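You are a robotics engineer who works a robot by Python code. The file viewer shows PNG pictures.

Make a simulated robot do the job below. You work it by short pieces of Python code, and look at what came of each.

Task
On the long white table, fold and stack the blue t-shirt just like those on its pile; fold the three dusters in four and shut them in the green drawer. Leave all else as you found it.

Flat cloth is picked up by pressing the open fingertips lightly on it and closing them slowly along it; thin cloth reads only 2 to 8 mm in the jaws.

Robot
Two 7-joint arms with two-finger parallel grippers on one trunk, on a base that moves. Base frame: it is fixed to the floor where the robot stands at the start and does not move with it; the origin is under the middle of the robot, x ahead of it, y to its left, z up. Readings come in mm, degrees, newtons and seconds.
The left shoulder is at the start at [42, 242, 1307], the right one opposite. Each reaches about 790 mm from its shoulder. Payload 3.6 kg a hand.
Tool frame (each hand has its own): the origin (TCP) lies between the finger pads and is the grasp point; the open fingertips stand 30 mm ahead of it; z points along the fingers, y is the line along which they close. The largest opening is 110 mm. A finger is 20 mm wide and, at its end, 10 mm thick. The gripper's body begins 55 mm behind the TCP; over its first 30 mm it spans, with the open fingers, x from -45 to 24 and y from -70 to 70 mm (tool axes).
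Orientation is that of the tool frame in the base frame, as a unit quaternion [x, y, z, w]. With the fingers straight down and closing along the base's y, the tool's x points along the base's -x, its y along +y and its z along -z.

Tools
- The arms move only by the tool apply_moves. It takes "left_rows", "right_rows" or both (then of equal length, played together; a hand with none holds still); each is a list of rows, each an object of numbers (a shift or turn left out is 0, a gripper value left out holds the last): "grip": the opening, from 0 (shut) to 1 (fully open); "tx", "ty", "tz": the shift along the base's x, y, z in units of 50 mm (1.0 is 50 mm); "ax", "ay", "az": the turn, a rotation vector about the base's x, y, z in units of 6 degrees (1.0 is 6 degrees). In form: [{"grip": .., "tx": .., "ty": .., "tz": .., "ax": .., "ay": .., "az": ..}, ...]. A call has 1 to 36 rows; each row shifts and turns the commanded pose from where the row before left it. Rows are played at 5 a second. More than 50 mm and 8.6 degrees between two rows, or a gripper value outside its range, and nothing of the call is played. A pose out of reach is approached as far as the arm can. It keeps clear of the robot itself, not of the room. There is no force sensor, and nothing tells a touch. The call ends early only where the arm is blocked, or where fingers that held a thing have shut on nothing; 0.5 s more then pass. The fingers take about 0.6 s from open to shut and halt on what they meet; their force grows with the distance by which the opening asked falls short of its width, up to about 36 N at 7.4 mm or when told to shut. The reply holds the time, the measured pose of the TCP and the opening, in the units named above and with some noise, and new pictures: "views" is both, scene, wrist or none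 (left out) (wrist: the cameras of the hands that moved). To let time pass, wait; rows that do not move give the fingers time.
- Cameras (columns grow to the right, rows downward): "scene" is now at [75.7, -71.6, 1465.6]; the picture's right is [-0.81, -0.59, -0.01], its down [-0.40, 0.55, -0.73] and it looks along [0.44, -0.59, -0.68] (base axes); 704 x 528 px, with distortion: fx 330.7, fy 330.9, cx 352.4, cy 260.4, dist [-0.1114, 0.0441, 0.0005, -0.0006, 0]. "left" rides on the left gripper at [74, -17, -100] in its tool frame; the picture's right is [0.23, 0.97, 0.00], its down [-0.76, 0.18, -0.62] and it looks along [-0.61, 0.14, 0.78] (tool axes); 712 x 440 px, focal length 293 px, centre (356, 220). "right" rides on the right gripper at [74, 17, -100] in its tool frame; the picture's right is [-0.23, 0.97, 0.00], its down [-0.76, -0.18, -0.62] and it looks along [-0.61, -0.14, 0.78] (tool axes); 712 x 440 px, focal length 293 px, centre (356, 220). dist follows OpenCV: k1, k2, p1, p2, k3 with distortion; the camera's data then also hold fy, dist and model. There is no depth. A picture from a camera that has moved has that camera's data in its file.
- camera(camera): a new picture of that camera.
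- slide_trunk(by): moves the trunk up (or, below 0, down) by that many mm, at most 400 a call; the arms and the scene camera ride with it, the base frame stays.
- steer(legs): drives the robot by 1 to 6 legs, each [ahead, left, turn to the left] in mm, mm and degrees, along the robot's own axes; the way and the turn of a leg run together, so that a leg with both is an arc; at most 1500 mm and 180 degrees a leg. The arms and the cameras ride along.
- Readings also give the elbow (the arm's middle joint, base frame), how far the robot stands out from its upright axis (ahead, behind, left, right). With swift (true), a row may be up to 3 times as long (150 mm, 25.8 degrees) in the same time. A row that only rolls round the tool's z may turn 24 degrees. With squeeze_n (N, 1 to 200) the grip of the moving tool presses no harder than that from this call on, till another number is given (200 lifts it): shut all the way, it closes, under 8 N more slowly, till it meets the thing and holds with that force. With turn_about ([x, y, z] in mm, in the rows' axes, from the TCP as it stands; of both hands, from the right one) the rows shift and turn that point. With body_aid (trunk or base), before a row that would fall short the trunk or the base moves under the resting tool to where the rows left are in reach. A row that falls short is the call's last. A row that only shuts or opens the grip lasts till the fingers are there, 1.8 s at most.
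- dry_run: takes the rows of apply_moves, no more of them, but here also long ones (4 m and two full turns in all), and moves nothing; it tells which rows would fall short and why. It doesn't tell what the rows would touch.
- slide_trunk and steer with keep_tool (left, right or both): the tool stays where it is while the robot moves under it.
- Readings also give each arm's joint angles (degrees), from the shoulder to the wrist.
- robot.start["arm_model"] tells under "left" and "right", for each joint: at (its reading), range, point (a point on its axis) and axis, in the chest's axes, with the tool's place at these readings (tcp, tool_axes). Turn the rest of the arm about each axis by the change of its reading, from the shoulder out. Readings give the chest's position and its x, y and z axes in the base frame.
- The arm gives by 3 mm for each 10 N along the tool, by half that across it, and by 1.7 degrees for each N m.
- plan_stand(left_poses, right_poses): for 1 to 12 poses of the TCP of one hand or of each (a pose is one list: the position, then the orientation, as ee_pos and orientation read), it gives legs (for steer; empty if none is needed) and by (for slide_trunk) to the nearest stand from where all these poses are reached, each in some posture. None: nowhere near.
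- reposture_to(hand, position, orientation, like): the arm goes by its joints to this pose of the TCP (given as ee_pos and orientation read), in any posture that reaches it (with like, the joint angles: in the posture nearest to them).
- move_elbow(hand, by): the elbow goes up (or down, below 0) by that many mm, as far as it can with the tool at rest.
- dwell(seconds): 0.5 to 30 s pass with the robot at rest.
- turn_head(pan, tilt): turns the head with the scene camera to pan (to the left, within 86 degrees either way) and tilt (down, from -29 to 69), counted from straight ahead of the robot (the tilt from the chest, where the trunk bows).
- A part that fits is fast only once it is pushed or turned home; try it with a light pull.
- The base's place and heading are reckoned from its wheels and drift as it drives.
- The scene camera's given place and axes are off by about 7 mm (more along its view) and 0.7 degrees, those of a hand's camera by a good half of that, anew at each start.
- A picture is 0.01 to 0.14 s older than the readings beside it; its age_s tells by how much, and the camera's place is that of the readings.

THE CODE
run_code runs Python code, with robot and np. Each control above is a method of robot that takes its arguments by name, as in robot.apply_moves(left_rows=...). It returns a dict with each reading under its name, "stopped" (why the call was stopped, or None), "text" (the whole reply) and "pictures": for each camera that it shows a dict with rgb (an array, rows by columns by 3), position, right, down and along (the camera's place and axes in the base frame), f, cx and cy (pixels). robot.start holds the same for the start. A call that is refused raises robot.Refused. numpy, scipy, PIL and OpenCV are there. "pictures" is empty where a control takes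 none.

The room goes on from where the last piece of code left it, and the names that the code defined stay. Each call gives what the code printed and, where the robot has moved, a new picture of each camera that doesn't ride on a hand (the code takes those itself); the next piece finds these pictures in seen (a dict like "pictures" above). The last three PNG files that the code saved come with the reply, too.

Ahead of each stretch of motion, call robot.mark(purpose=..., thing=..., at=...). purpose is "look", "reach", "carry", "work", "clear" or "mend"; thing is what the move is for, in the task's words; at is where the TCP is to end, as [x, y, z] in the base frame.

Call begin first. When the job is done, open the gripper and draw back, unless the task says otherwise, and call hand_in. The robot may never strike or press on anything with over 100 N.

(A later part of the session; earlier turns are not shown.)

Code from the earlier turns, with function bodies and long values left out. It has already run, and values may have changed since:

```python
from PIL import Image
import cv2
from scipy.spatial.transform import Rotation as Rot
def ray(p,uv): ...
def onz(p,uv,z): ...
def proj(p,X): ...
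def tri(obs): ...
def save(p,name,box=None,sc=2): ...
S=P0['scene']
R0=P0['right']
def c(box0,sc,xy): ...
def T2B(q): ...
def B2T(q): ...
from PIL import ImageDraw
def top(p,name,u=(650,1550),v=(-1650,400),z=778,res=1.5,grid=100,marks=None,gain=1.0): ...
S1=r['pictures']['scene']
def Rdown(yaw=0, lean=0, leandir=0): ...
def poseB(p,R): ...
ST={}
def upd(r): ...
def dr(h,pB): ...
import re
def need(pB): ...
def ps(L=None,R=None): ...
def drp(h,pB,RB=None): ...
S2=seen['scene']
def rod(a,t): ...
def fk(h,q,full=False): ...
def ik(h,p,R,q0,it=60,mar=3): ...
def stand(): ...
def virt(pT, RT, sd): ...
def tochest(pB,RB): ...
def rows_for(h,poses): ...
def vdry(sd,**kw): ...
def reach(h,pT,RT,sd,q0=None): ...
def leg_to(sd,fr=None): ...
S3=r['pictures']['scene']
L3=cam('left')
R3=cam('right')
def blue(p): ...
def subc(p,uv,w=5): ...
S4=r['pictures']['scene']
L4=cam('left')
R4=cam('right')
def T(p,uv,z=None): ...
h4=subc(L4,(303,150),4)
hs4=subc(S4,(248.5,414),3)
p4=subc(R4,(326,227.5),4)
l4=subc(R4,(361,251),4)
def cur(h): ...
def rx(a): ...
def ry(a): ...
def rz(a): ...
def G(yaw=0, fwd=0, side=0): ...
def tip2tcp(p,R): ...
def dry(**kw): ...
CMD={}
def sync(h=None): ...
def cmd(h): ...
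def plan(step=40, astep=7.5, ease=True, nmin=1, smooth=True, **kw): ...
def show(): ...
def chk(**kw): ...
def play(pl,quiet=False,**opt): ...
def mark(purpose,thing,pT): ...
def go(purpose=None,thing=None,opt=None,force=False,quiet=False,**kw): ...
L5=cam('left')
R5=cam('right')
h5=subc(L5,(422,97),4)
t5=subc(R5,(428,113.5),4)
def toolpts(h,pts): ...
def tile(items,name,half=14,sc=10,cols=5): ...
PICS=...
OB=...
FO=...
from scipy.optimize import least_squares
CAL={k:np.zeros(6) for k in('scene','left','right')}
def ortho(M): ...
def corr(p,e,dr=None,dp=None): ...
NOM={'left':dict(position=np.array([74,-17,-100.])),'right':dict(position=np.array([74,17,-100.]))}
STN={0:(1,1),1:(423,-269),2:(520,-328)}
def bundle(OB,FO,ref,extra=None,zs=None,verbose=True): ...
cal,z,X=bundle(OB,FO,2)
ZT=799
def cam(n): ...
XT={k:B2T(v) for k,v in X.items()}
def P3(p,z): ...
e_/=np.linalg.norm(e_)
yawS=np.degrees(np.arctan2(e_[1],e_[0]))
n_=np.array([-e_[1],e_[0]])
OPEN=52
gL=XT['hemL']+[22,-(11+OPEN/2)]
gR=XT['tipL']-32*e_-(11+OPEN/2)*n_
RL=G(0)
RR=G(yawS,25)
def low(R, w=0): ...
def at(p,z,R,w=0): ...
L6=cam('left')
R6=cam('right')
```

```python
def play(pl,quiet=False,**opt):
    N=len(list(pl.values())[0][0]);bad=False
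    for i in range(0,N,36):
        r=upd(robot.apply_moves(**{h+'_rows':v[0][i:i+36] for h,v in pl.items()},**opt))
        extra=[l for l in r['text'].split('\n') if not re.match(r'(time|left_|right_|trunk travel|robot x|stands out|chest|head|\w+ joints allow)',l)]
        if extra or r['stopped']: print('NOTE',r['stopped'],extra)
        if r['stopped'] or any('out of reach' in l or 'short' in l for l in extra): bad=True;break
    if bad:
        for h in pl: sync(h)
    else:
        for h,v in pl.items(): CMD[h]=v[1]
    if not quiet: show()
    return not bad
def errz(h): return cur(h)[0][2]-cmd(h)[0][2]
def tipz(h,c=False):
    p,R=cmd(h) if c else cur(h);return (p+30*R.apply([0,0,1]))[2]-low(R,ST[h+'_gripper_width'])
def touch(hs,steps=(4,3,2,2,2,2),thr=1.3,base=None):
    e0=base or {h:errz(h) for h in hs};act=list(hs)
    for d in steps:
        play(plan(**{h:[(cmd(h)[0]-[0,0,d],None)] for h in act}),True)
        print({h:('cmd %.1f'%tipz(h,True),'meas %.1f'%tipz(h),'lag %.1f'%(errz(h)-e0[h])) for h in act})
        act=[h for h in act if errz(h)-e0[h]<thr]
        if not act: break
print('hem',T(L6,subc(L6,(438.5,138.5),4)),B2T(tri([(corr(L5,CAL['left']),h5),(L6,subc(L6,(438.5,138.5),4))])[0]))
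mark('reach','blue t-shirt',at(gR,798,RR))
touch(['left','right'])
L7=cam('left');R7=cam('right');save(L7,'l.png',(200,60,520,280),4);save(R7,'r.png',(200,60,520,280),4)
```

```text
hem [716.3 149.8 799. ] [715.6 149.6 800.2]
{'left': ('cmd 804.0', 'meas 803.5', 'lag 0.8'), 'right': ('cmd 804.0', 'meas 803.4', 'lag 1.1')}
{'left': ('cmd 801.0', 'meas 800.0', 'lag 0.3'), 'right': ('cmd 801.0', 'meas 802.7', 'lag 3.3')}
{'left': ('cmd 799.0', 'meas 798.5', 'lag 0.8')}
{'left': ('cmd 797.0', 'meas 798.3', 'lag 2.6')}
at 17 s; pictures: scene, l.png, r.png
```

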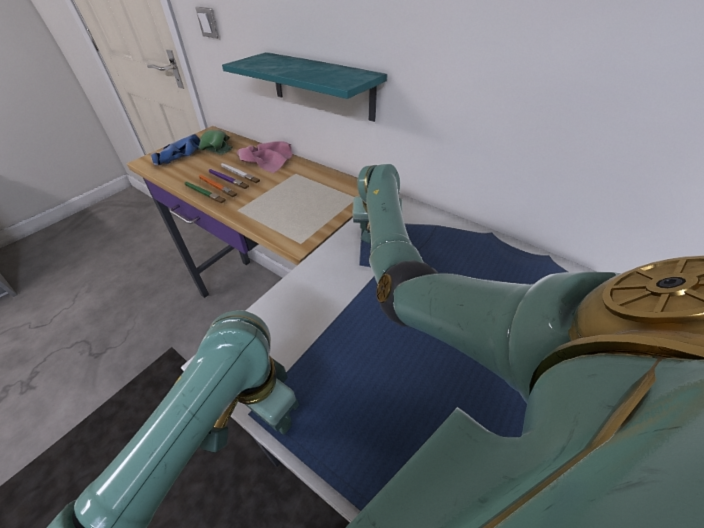

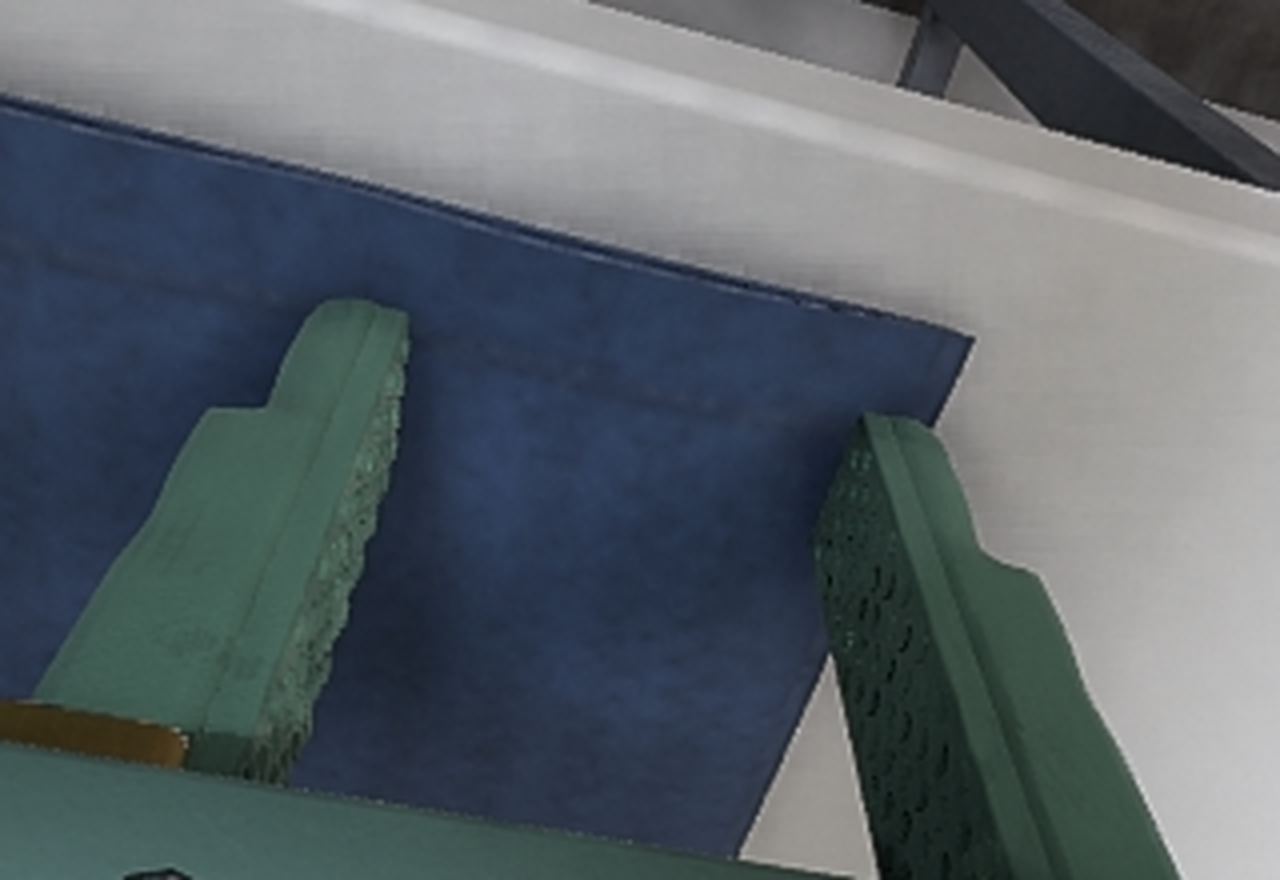

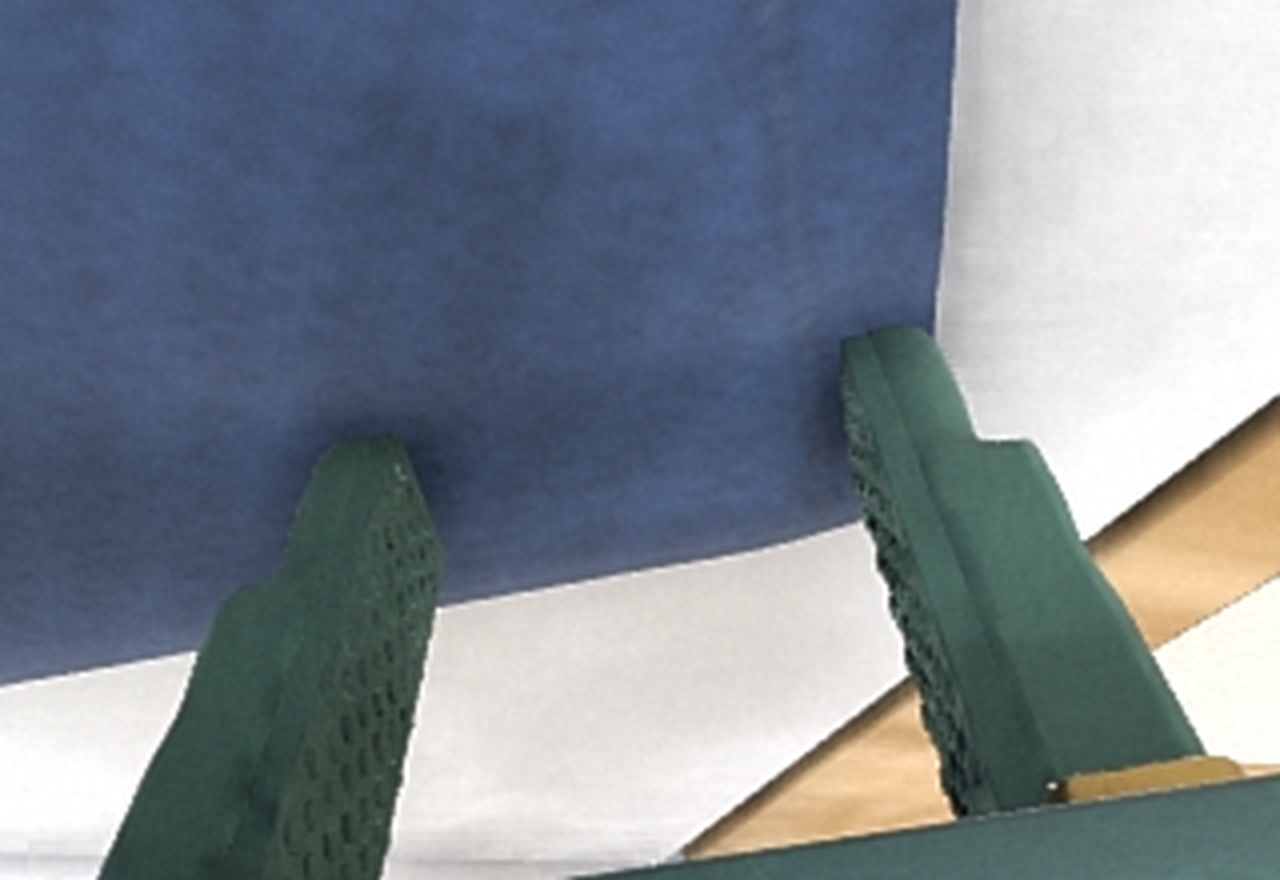

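```python
mark('work','blue t-shirt',cmd('right')[0]-P3(22*n_,0))
go(nmin=8,ease=False,left=[(cmd('left')[0]+[0,-22,0],None,0)],right=[(cmd('right')[0]-P3(22*n_,0),None,0)])
L8=cam('left');R8=cam('right');save(L8,'l.png');save(R8,'r.png')
```

```text
left at [737.6  92.3 828.5] err [-0.   0.9  1.5] ang 0.0 w 3.4 q [  45   -5  -71   87   82 -130   47] elb [452.  74. 972.]
right at [1238.5  207.2  833.9] err [-0.2  0.1  1.5] ang 0.4 w 4.3 q [ 50  10  42  57 132  83 160] elb [ 943.  -15. 1002.]
at 19 s; pictures: scene, l.png, r.png
```

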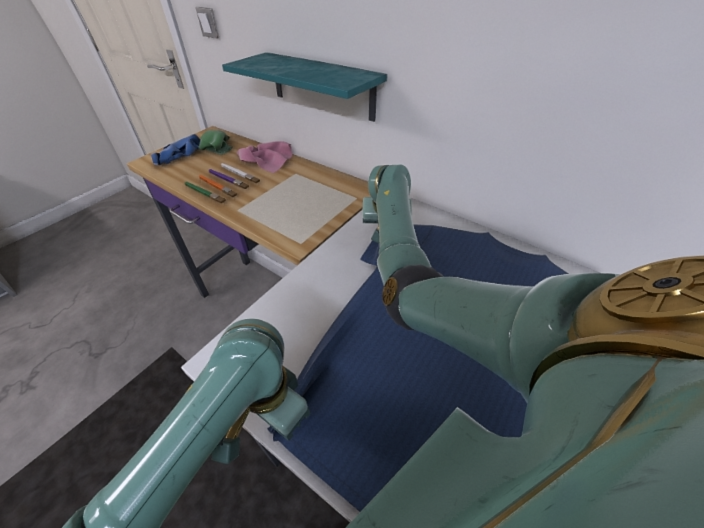

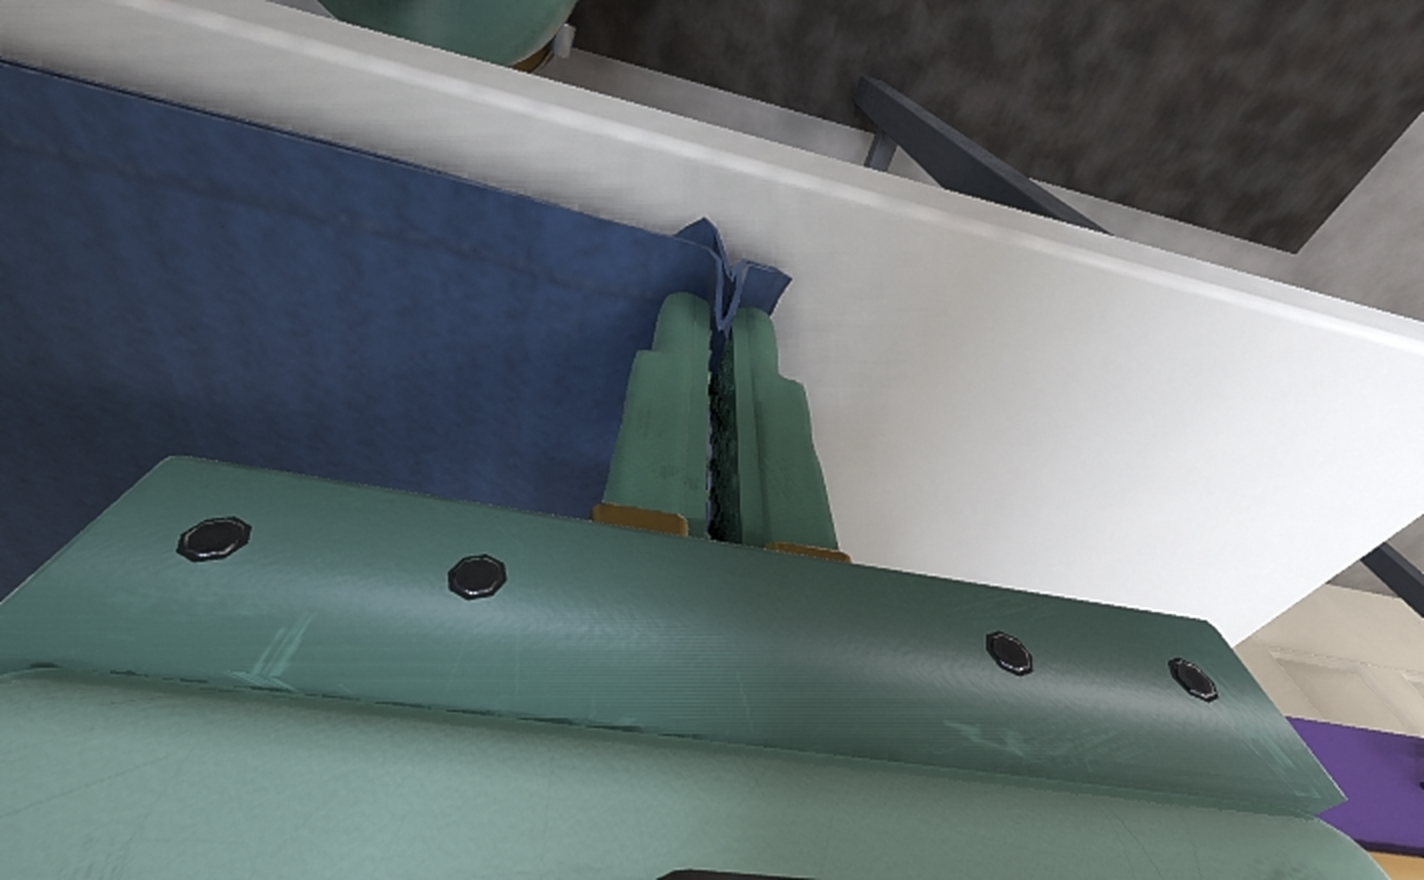

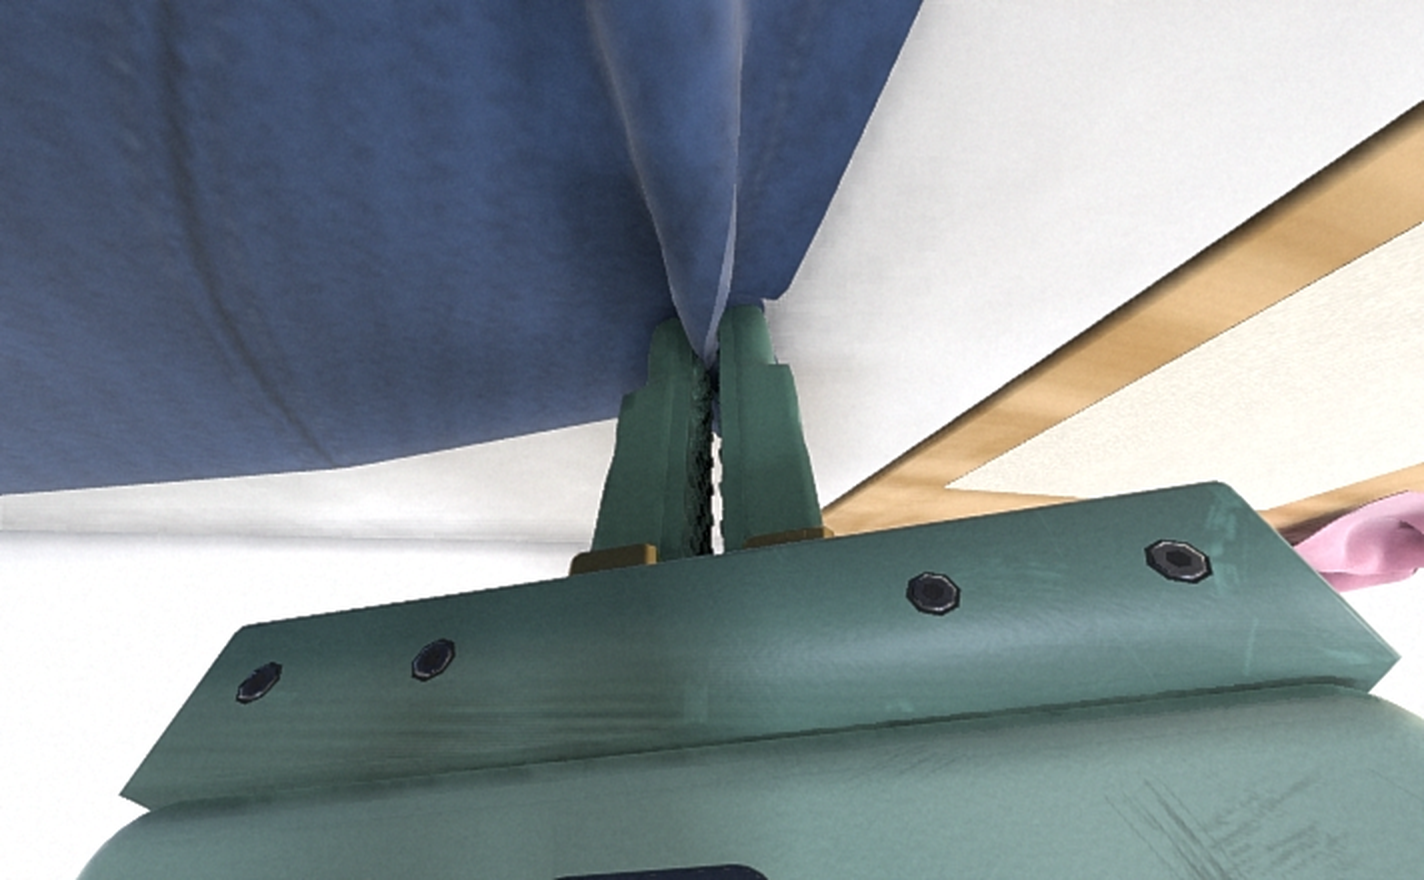

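```python
VF=47.
def tip(h,c=True):
    p,R=cmd(h) if c else cur(h);return p+30*R.apply([0,0,1])
tL=tip('left');tR=tip('right');print(tL,tR)
def foldpath(t0,vf,Rf,angs,zend,hf=0.8,over=0,z0=800):
    r=t0[1]-vf;out=[]
    for a in angs:
        f=a/180;R=Rf(f);c_=np.cos(np.radians(a));s_=np.sin(np.radians(a))
        p=[t0[0],vf+(r+np.sign(r)*over*f)*c_,z0+hf*abs(r)*s_+(zend-z0)*f+low(R)]
        out.append((tip2tcp(p,R),R))
    return out
RfR=lambda f:G(yawS*(1-2*f),25+10*np.sin(np.pi*f),40*f)
RfL=lambda f:G(0)
A=[20,45,70,90,110,135,160,180]
pR=foldpath(tR,VF,RfR,A,812,0.8,0,803);pL=foldpath(tL,VF,RfL,A,812,0.85,0,799)
print(chk(step=28,left=pL,right=pR))
mark('work','blue t-shirt',pR[-1][0])
go(step=28,left=pL[:6],right=pR[:6])
L8=cam('left');R8=cam('right');save(L8,'l.png');save(R8,'r.png');save(cam('scene'),'a.png',(150,150,650,528),2.5)
```

```text
[737.7  91.5 797. ] [1249.5  213.8  805.2]
('every row is in reach', 18)
left at [737.2  16.  864.6] err [-0.5  0.4 -0.9] ang 0.4 w 3.4 q [  49   -7  -81   99   95 -138   70] elb [463.  82. 985.]
right at [1230.9  -79.3  932. ] err [ 0.3 -0.5 -1.2] ang 0.2 w 4.2 q [ 44  -6  82 124 136 103 153] elb [862. -31. 960.]
at 24 s; pictures: scene, l.png, r.png, a.png
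```

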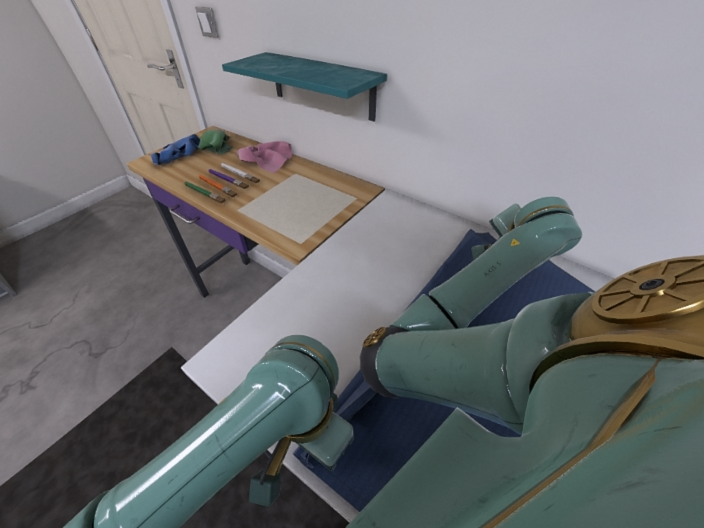

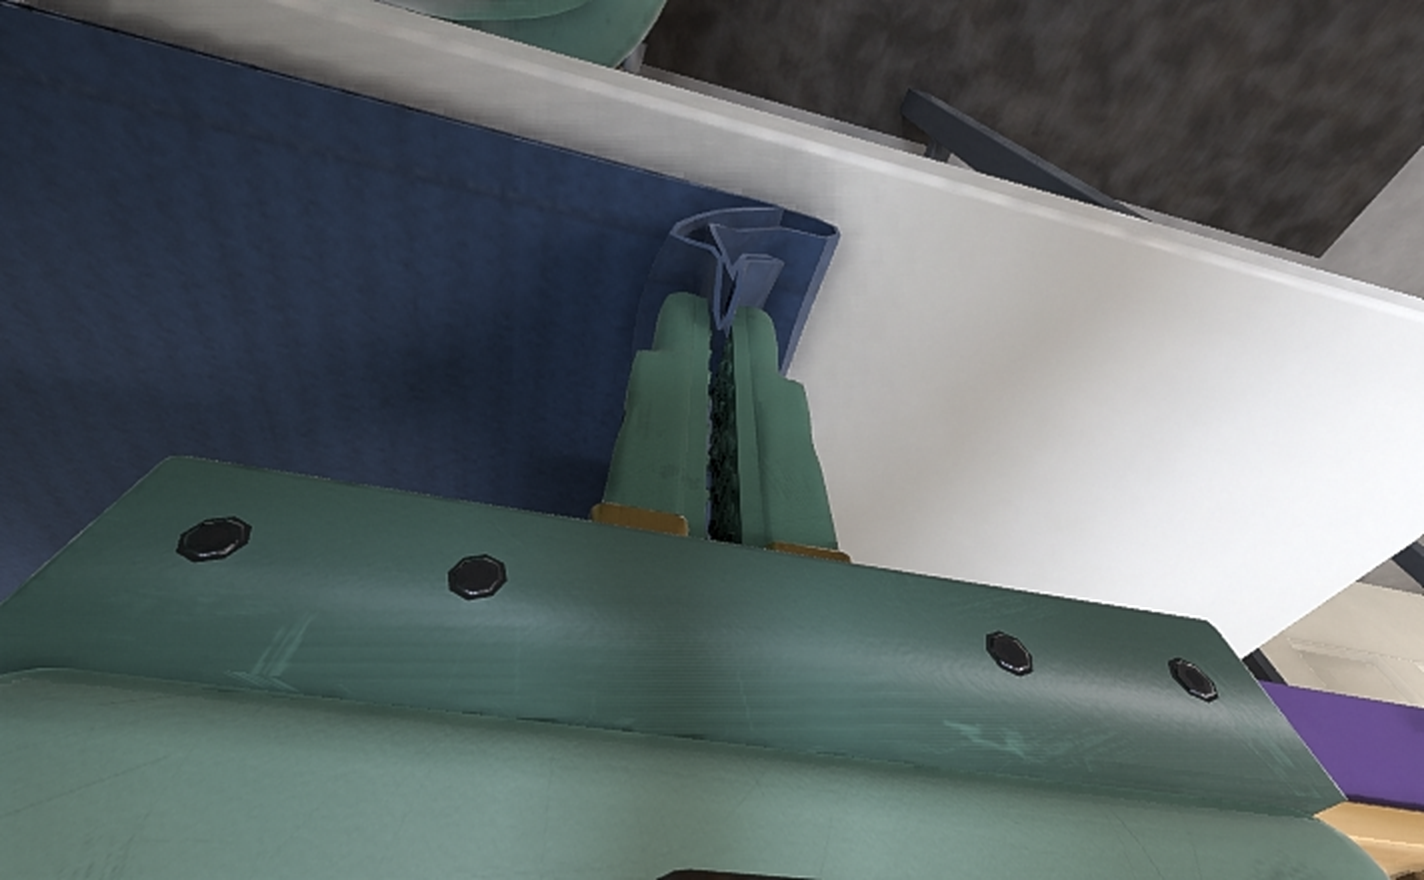

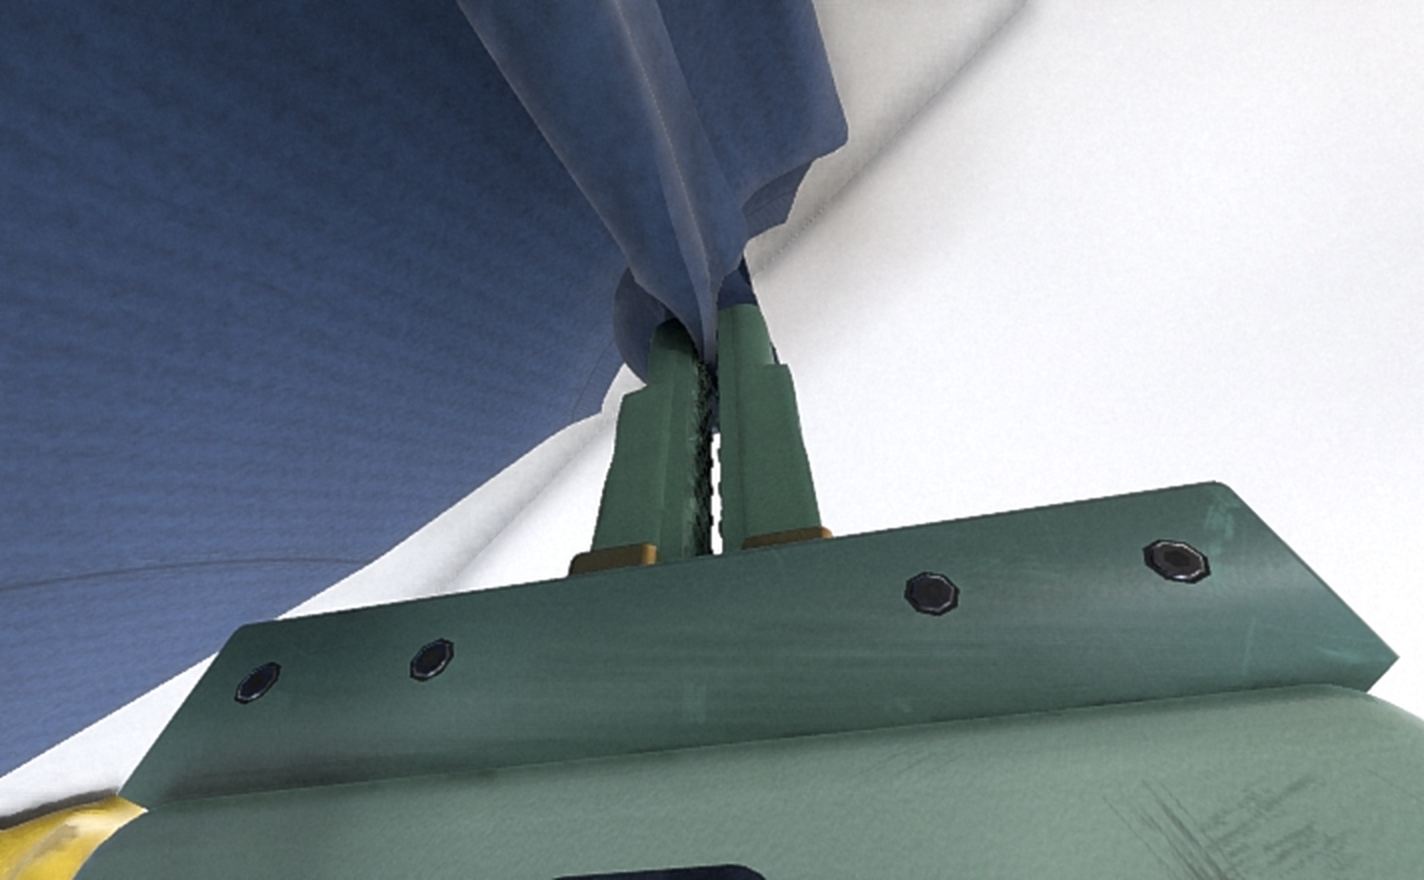

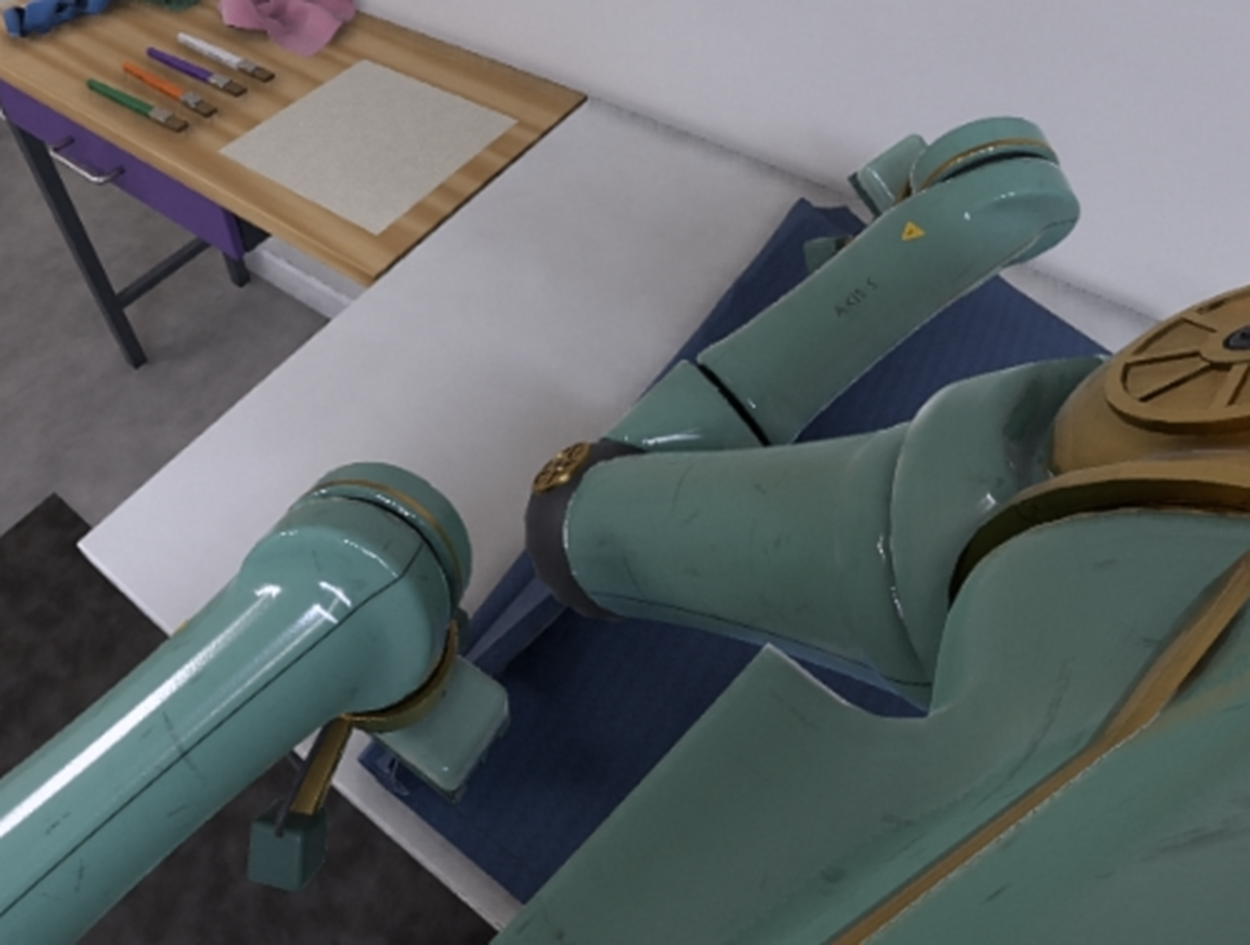

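```python
print('near crease',T(L8,(419,116),806),T(L8,(393,185),806),'base hem',T(L8,(100,30)),)
go(step=25,left=pL[6:],right=pR[6:])
L8=cam('left');R8=cam('right');S8=cam('scene');save(L8,'l.png');save(R8,'r.png');top(S8,'a.png',u=(650,1500),v=(-450,350),z=803,res=1,gain=1.5)
```

```text
near crease [714.7  44.4 806. ] [758.7  44.1 806. ] base hem [ 713.5 -114.3  799. ]
left at [737.3   2.8 841.3] err [-0.4  0.3 -0.7] ang 0.3 w 3.4 q [  45   -7  -82   98   89 -135   67] elb [461.  66. 970.]
right at [1229.7 -128.   838.5] err [ 0.2 -0.1 -0.8] ang 0.4 w 4.2 q [ 56  -4 112 115 156  85 145] elb [881.   5. 996.]
at 26 s; pictures: scene, l.png, r.png, a.png
```

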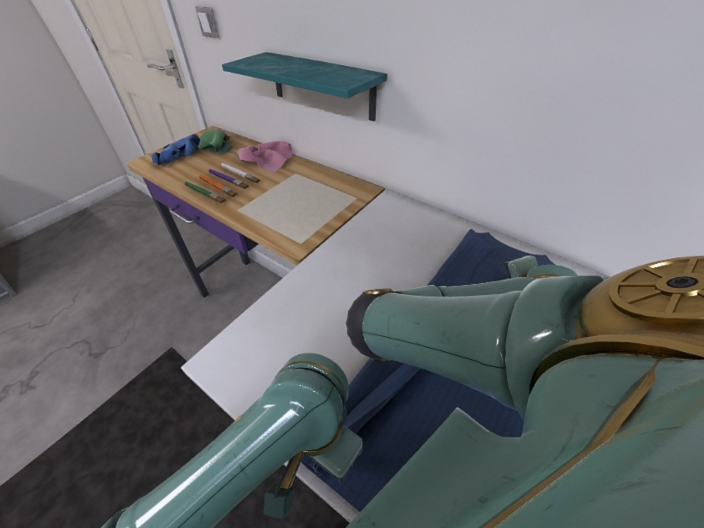

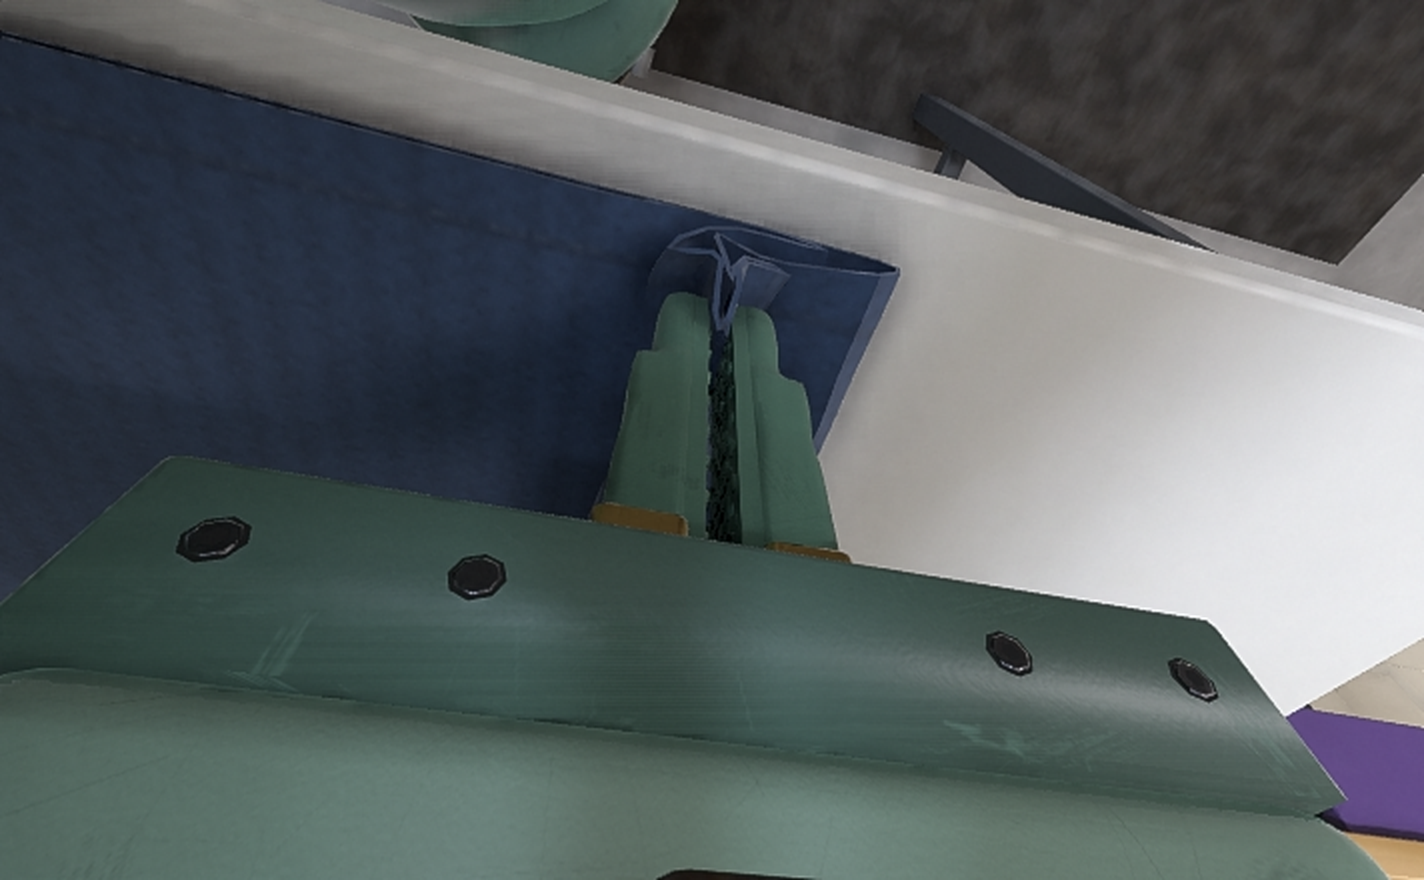

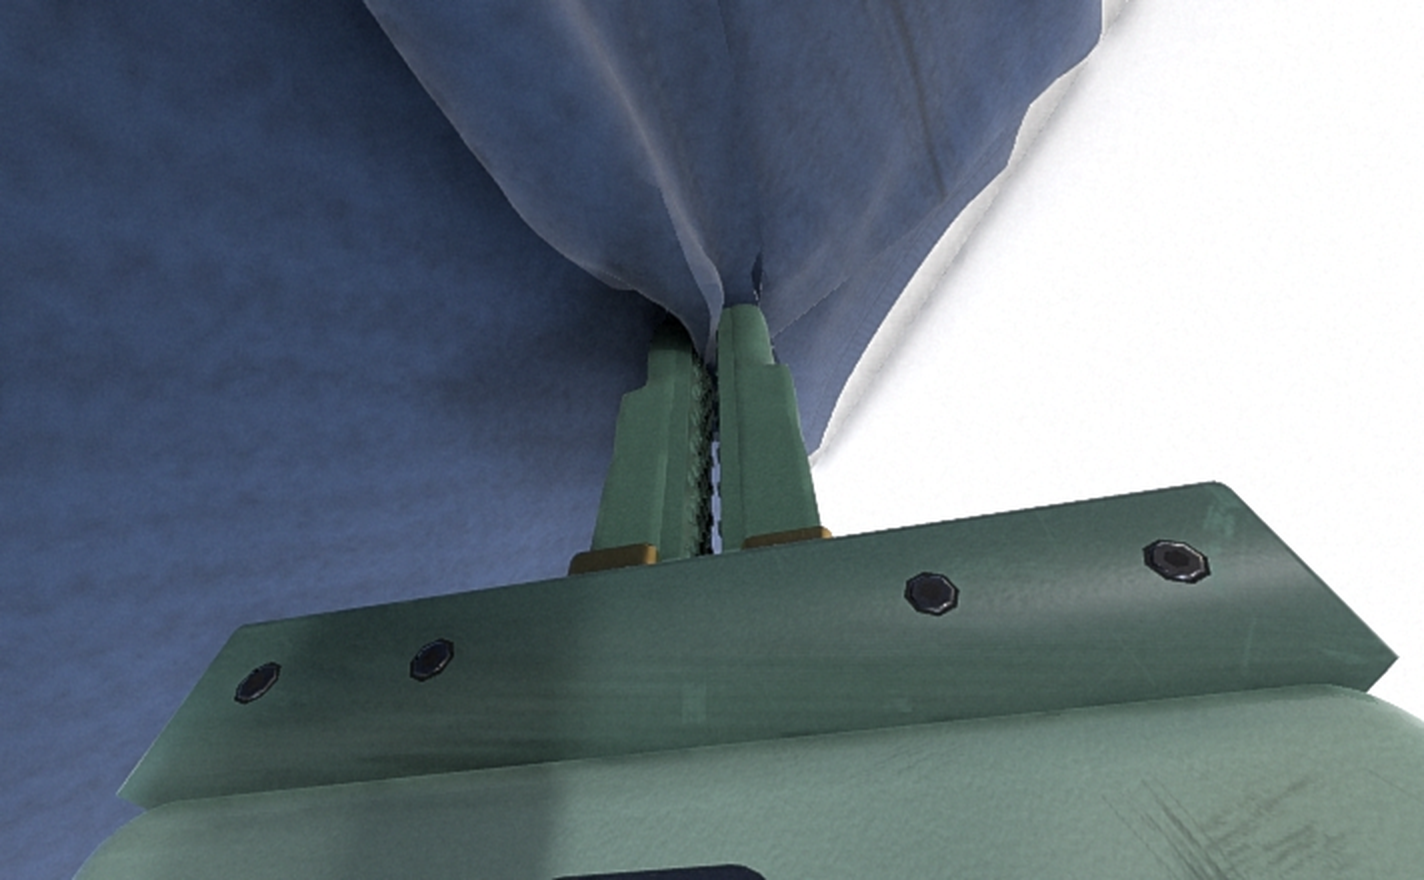

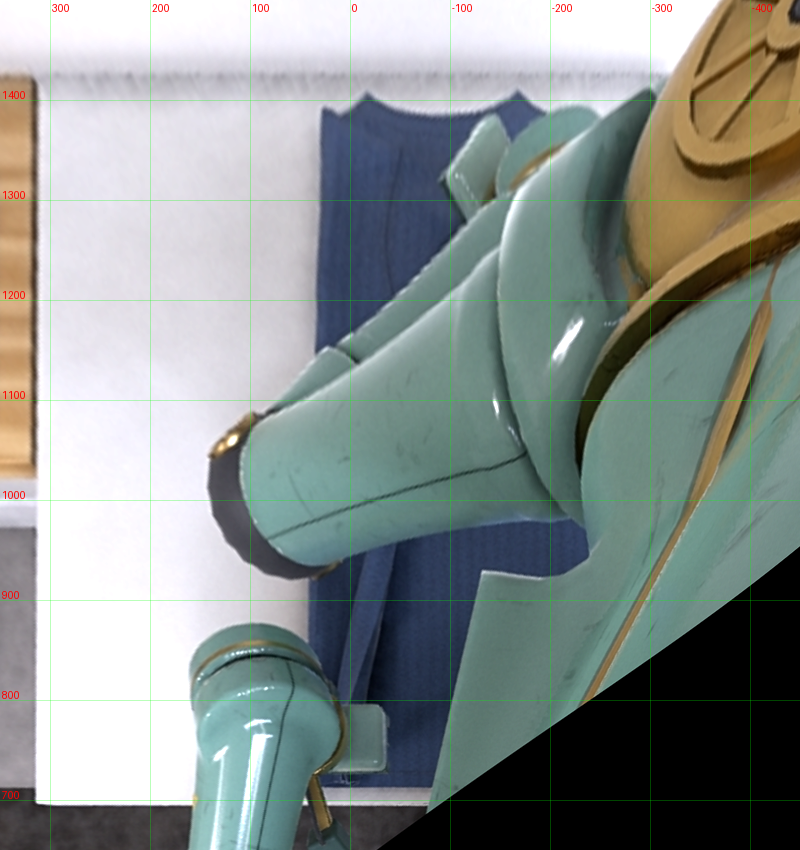

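```python
p,R=cmd('right')
mark('work','blue t-shirt',p+[0,26,0])
go(step=15,right=[(p+[0,14,22],None),(p+[0,27,2],None)])
S8=cam('scene');top(S8,'a.png',u=(1050,1500),v=(-300,200),z=803,res=0.5,gain=1.5)
```

```text
left at [737.8   2.4 840.8] err [ 0.1 -0.1 -1.2] ang 0.3 w 3.4 q [  45   -7  -82   98   89 -135   67] elb [461.  65. 970.]
right at [1229.2 -100.8  840.7] err [-0.3  0.1 -0.6] ang 0.3 w 4.2 q [ 60  -6 112 115 155  80 147] elb [ 872.   20. 1010.]
at 28 s; pictures: scene, a.png
```

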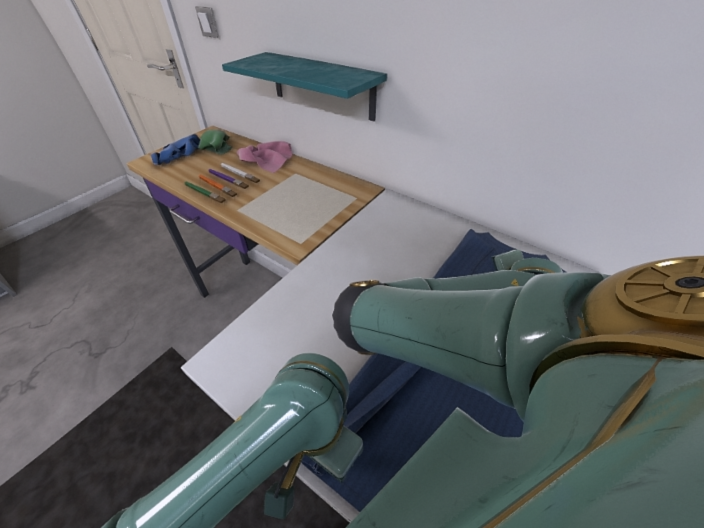

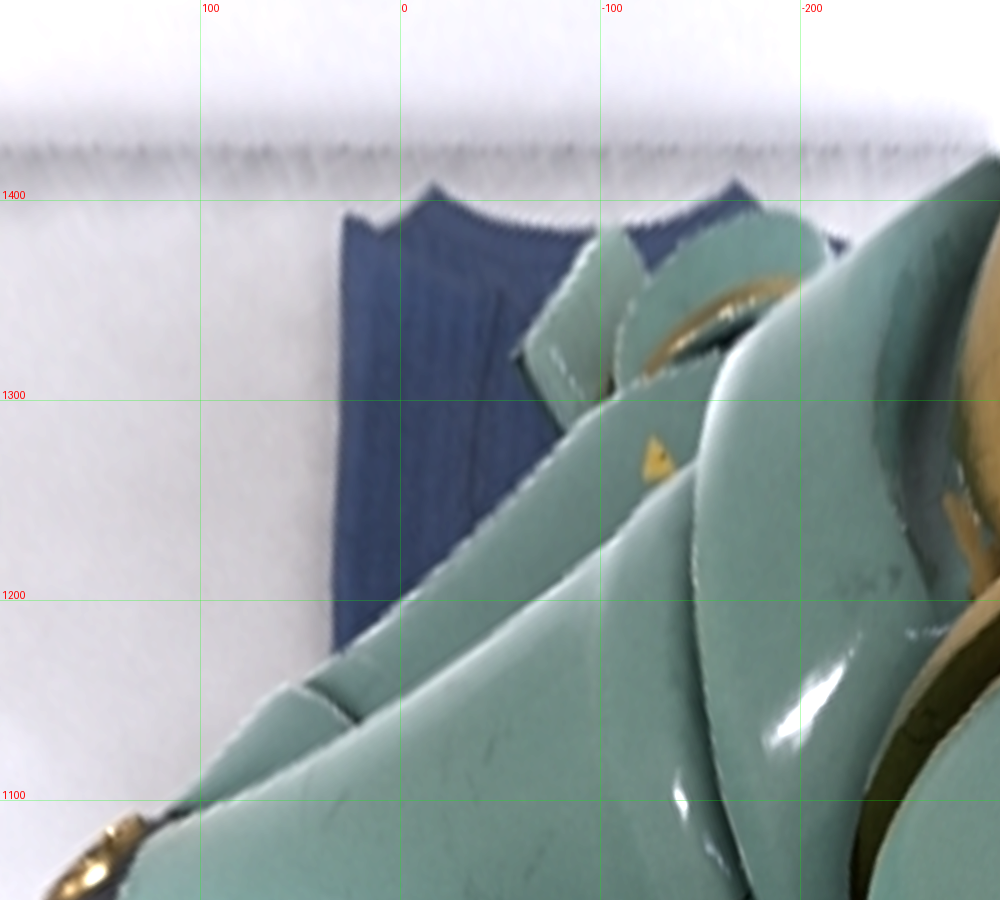

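```python
S7=corr(seen['scene'],CAL['scene'])
top(corr(S4,CAL['scene']),'b.png',u=(650,1500),v=(-450,350),z=800,res=1,gain=1.5)
Sc=corr(S,CAL['scene']);S1c=corr(S1,CAL['scene']);S2c=corr(S2,CAL['scene']);R0c=corr(R0,CAL['right'])
print('pile corner top',tri([(Sc,c((340,170),10,(275,250))),(R0c,c((0,220),5,(295,750)))]))
print('pile corner low',tri([(Sc,c((340,170),10,(280,322))),(R0c,c((0,220),5,(353,665)))]))
top(S2c,'a.png',u=(750,1200),v=(-900,-350),z=835,res=0.5,gain=1.4)
```

```text
pile corner top (array([ 643.1, -905.8,  832. ]), [3.6, 3.6])
pile corner low (array([ 632. , -892.5,  813.2]), [3.0, 3.0])
at 28 s; pictures: b.png, a.png
```

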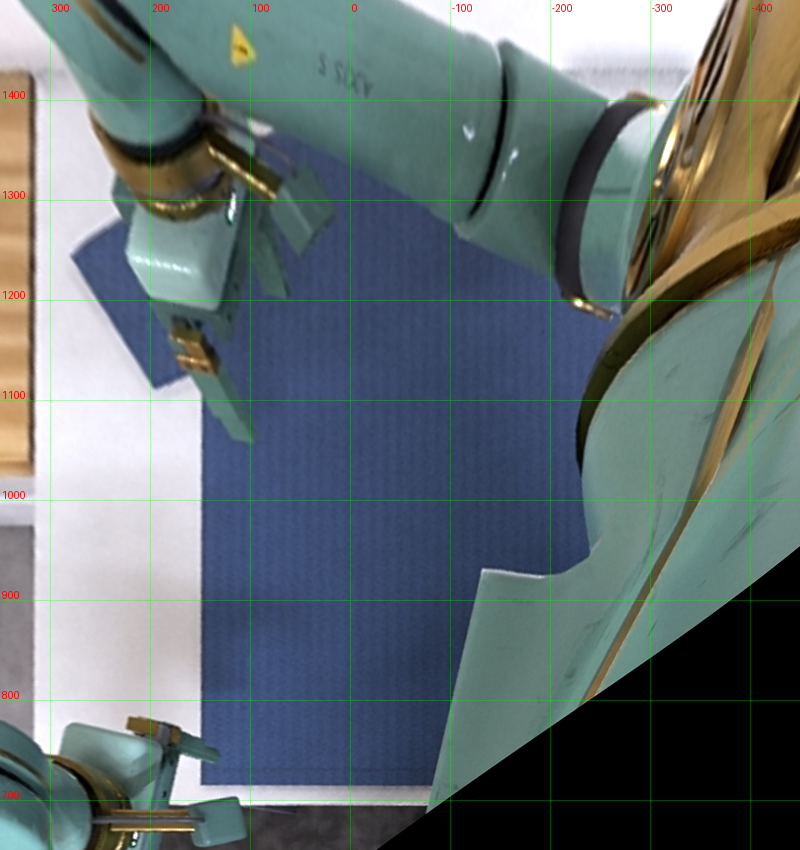

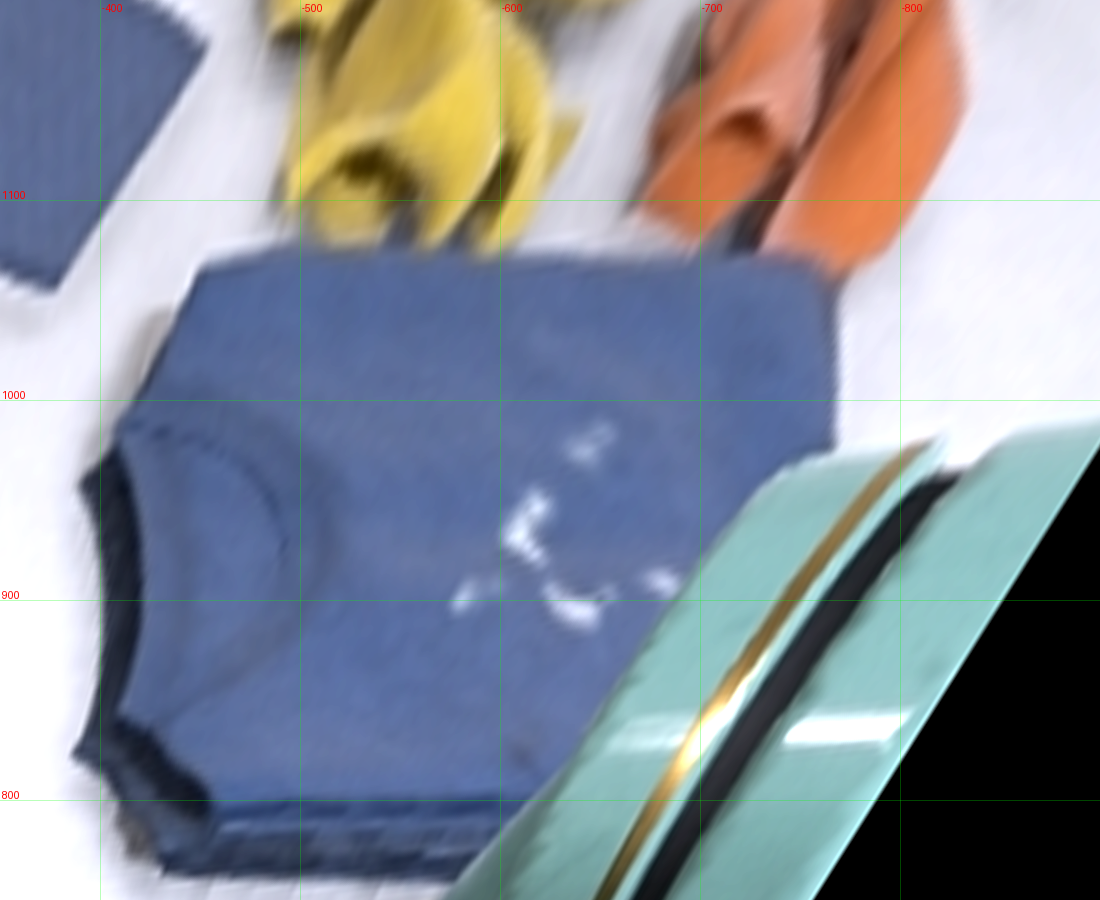

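```python
def tp(p,R,g=None): return (tip2tcp(p,R),R,g)
print(tip('right'))
w=[tp([1249,-30,880],RfR(0.8)),tp([1249,85,915],RfR(0.5))]
mark('mend','blue t-shirt',w[-1][0])
if go(step=28,right=w):
    S8=cam('scene');top(S8,'b.png',u=(1050,1500),v=(-300,200),z=803,res=0.5,gain=1.5)
    w=[tp([1249,10,900],RfR(0.65)),tp([1249,-60,865],RfR(0.85)),tp([1249,-99,820],RfR(1))]
    mark('work','blue t-shirt',w[-1][0])
    go(step=28,right=w)
    S8=cam('scene');top(S8,'a.png',u=(1050,1500),v=(-300,200),z=803,res=0.5,gain=1.5);save(cam('right'),'r.png')
```

```text
[1249.5  -92.8  820.5]
left at [737.8   2.5 840.8] err [ 0.1 -0.  -1.2] ang 0.3 w 3.4 q [  45   -7  -82   98   89 -135   67] elb [461.  65. 970.]
right at [1231.7   76.8  937.2] err [-0.1  0.2 -0.9] ang 0.2 w 4.0 q [ 74 -15  90 107 121  73 144] elb [ 837.   71. 1088.]
left at [737.8   2.5 840.8] err [ 0.1 -0.  -1.2] ang 0.3 w 3.4 q [  45   -7  -82   98   89 -134   66] elb [461.  65. 970.]
right at [1228.8 -107.2  839.5] err [-0.2 -0.1 -1.3] ang 0.3 w 4.0 q [ 60  -5 113 115 155  81 145] elb [ 877.   20. 1011.]
at 33 s; pictures: scene, b.png, a.png, r.png
```

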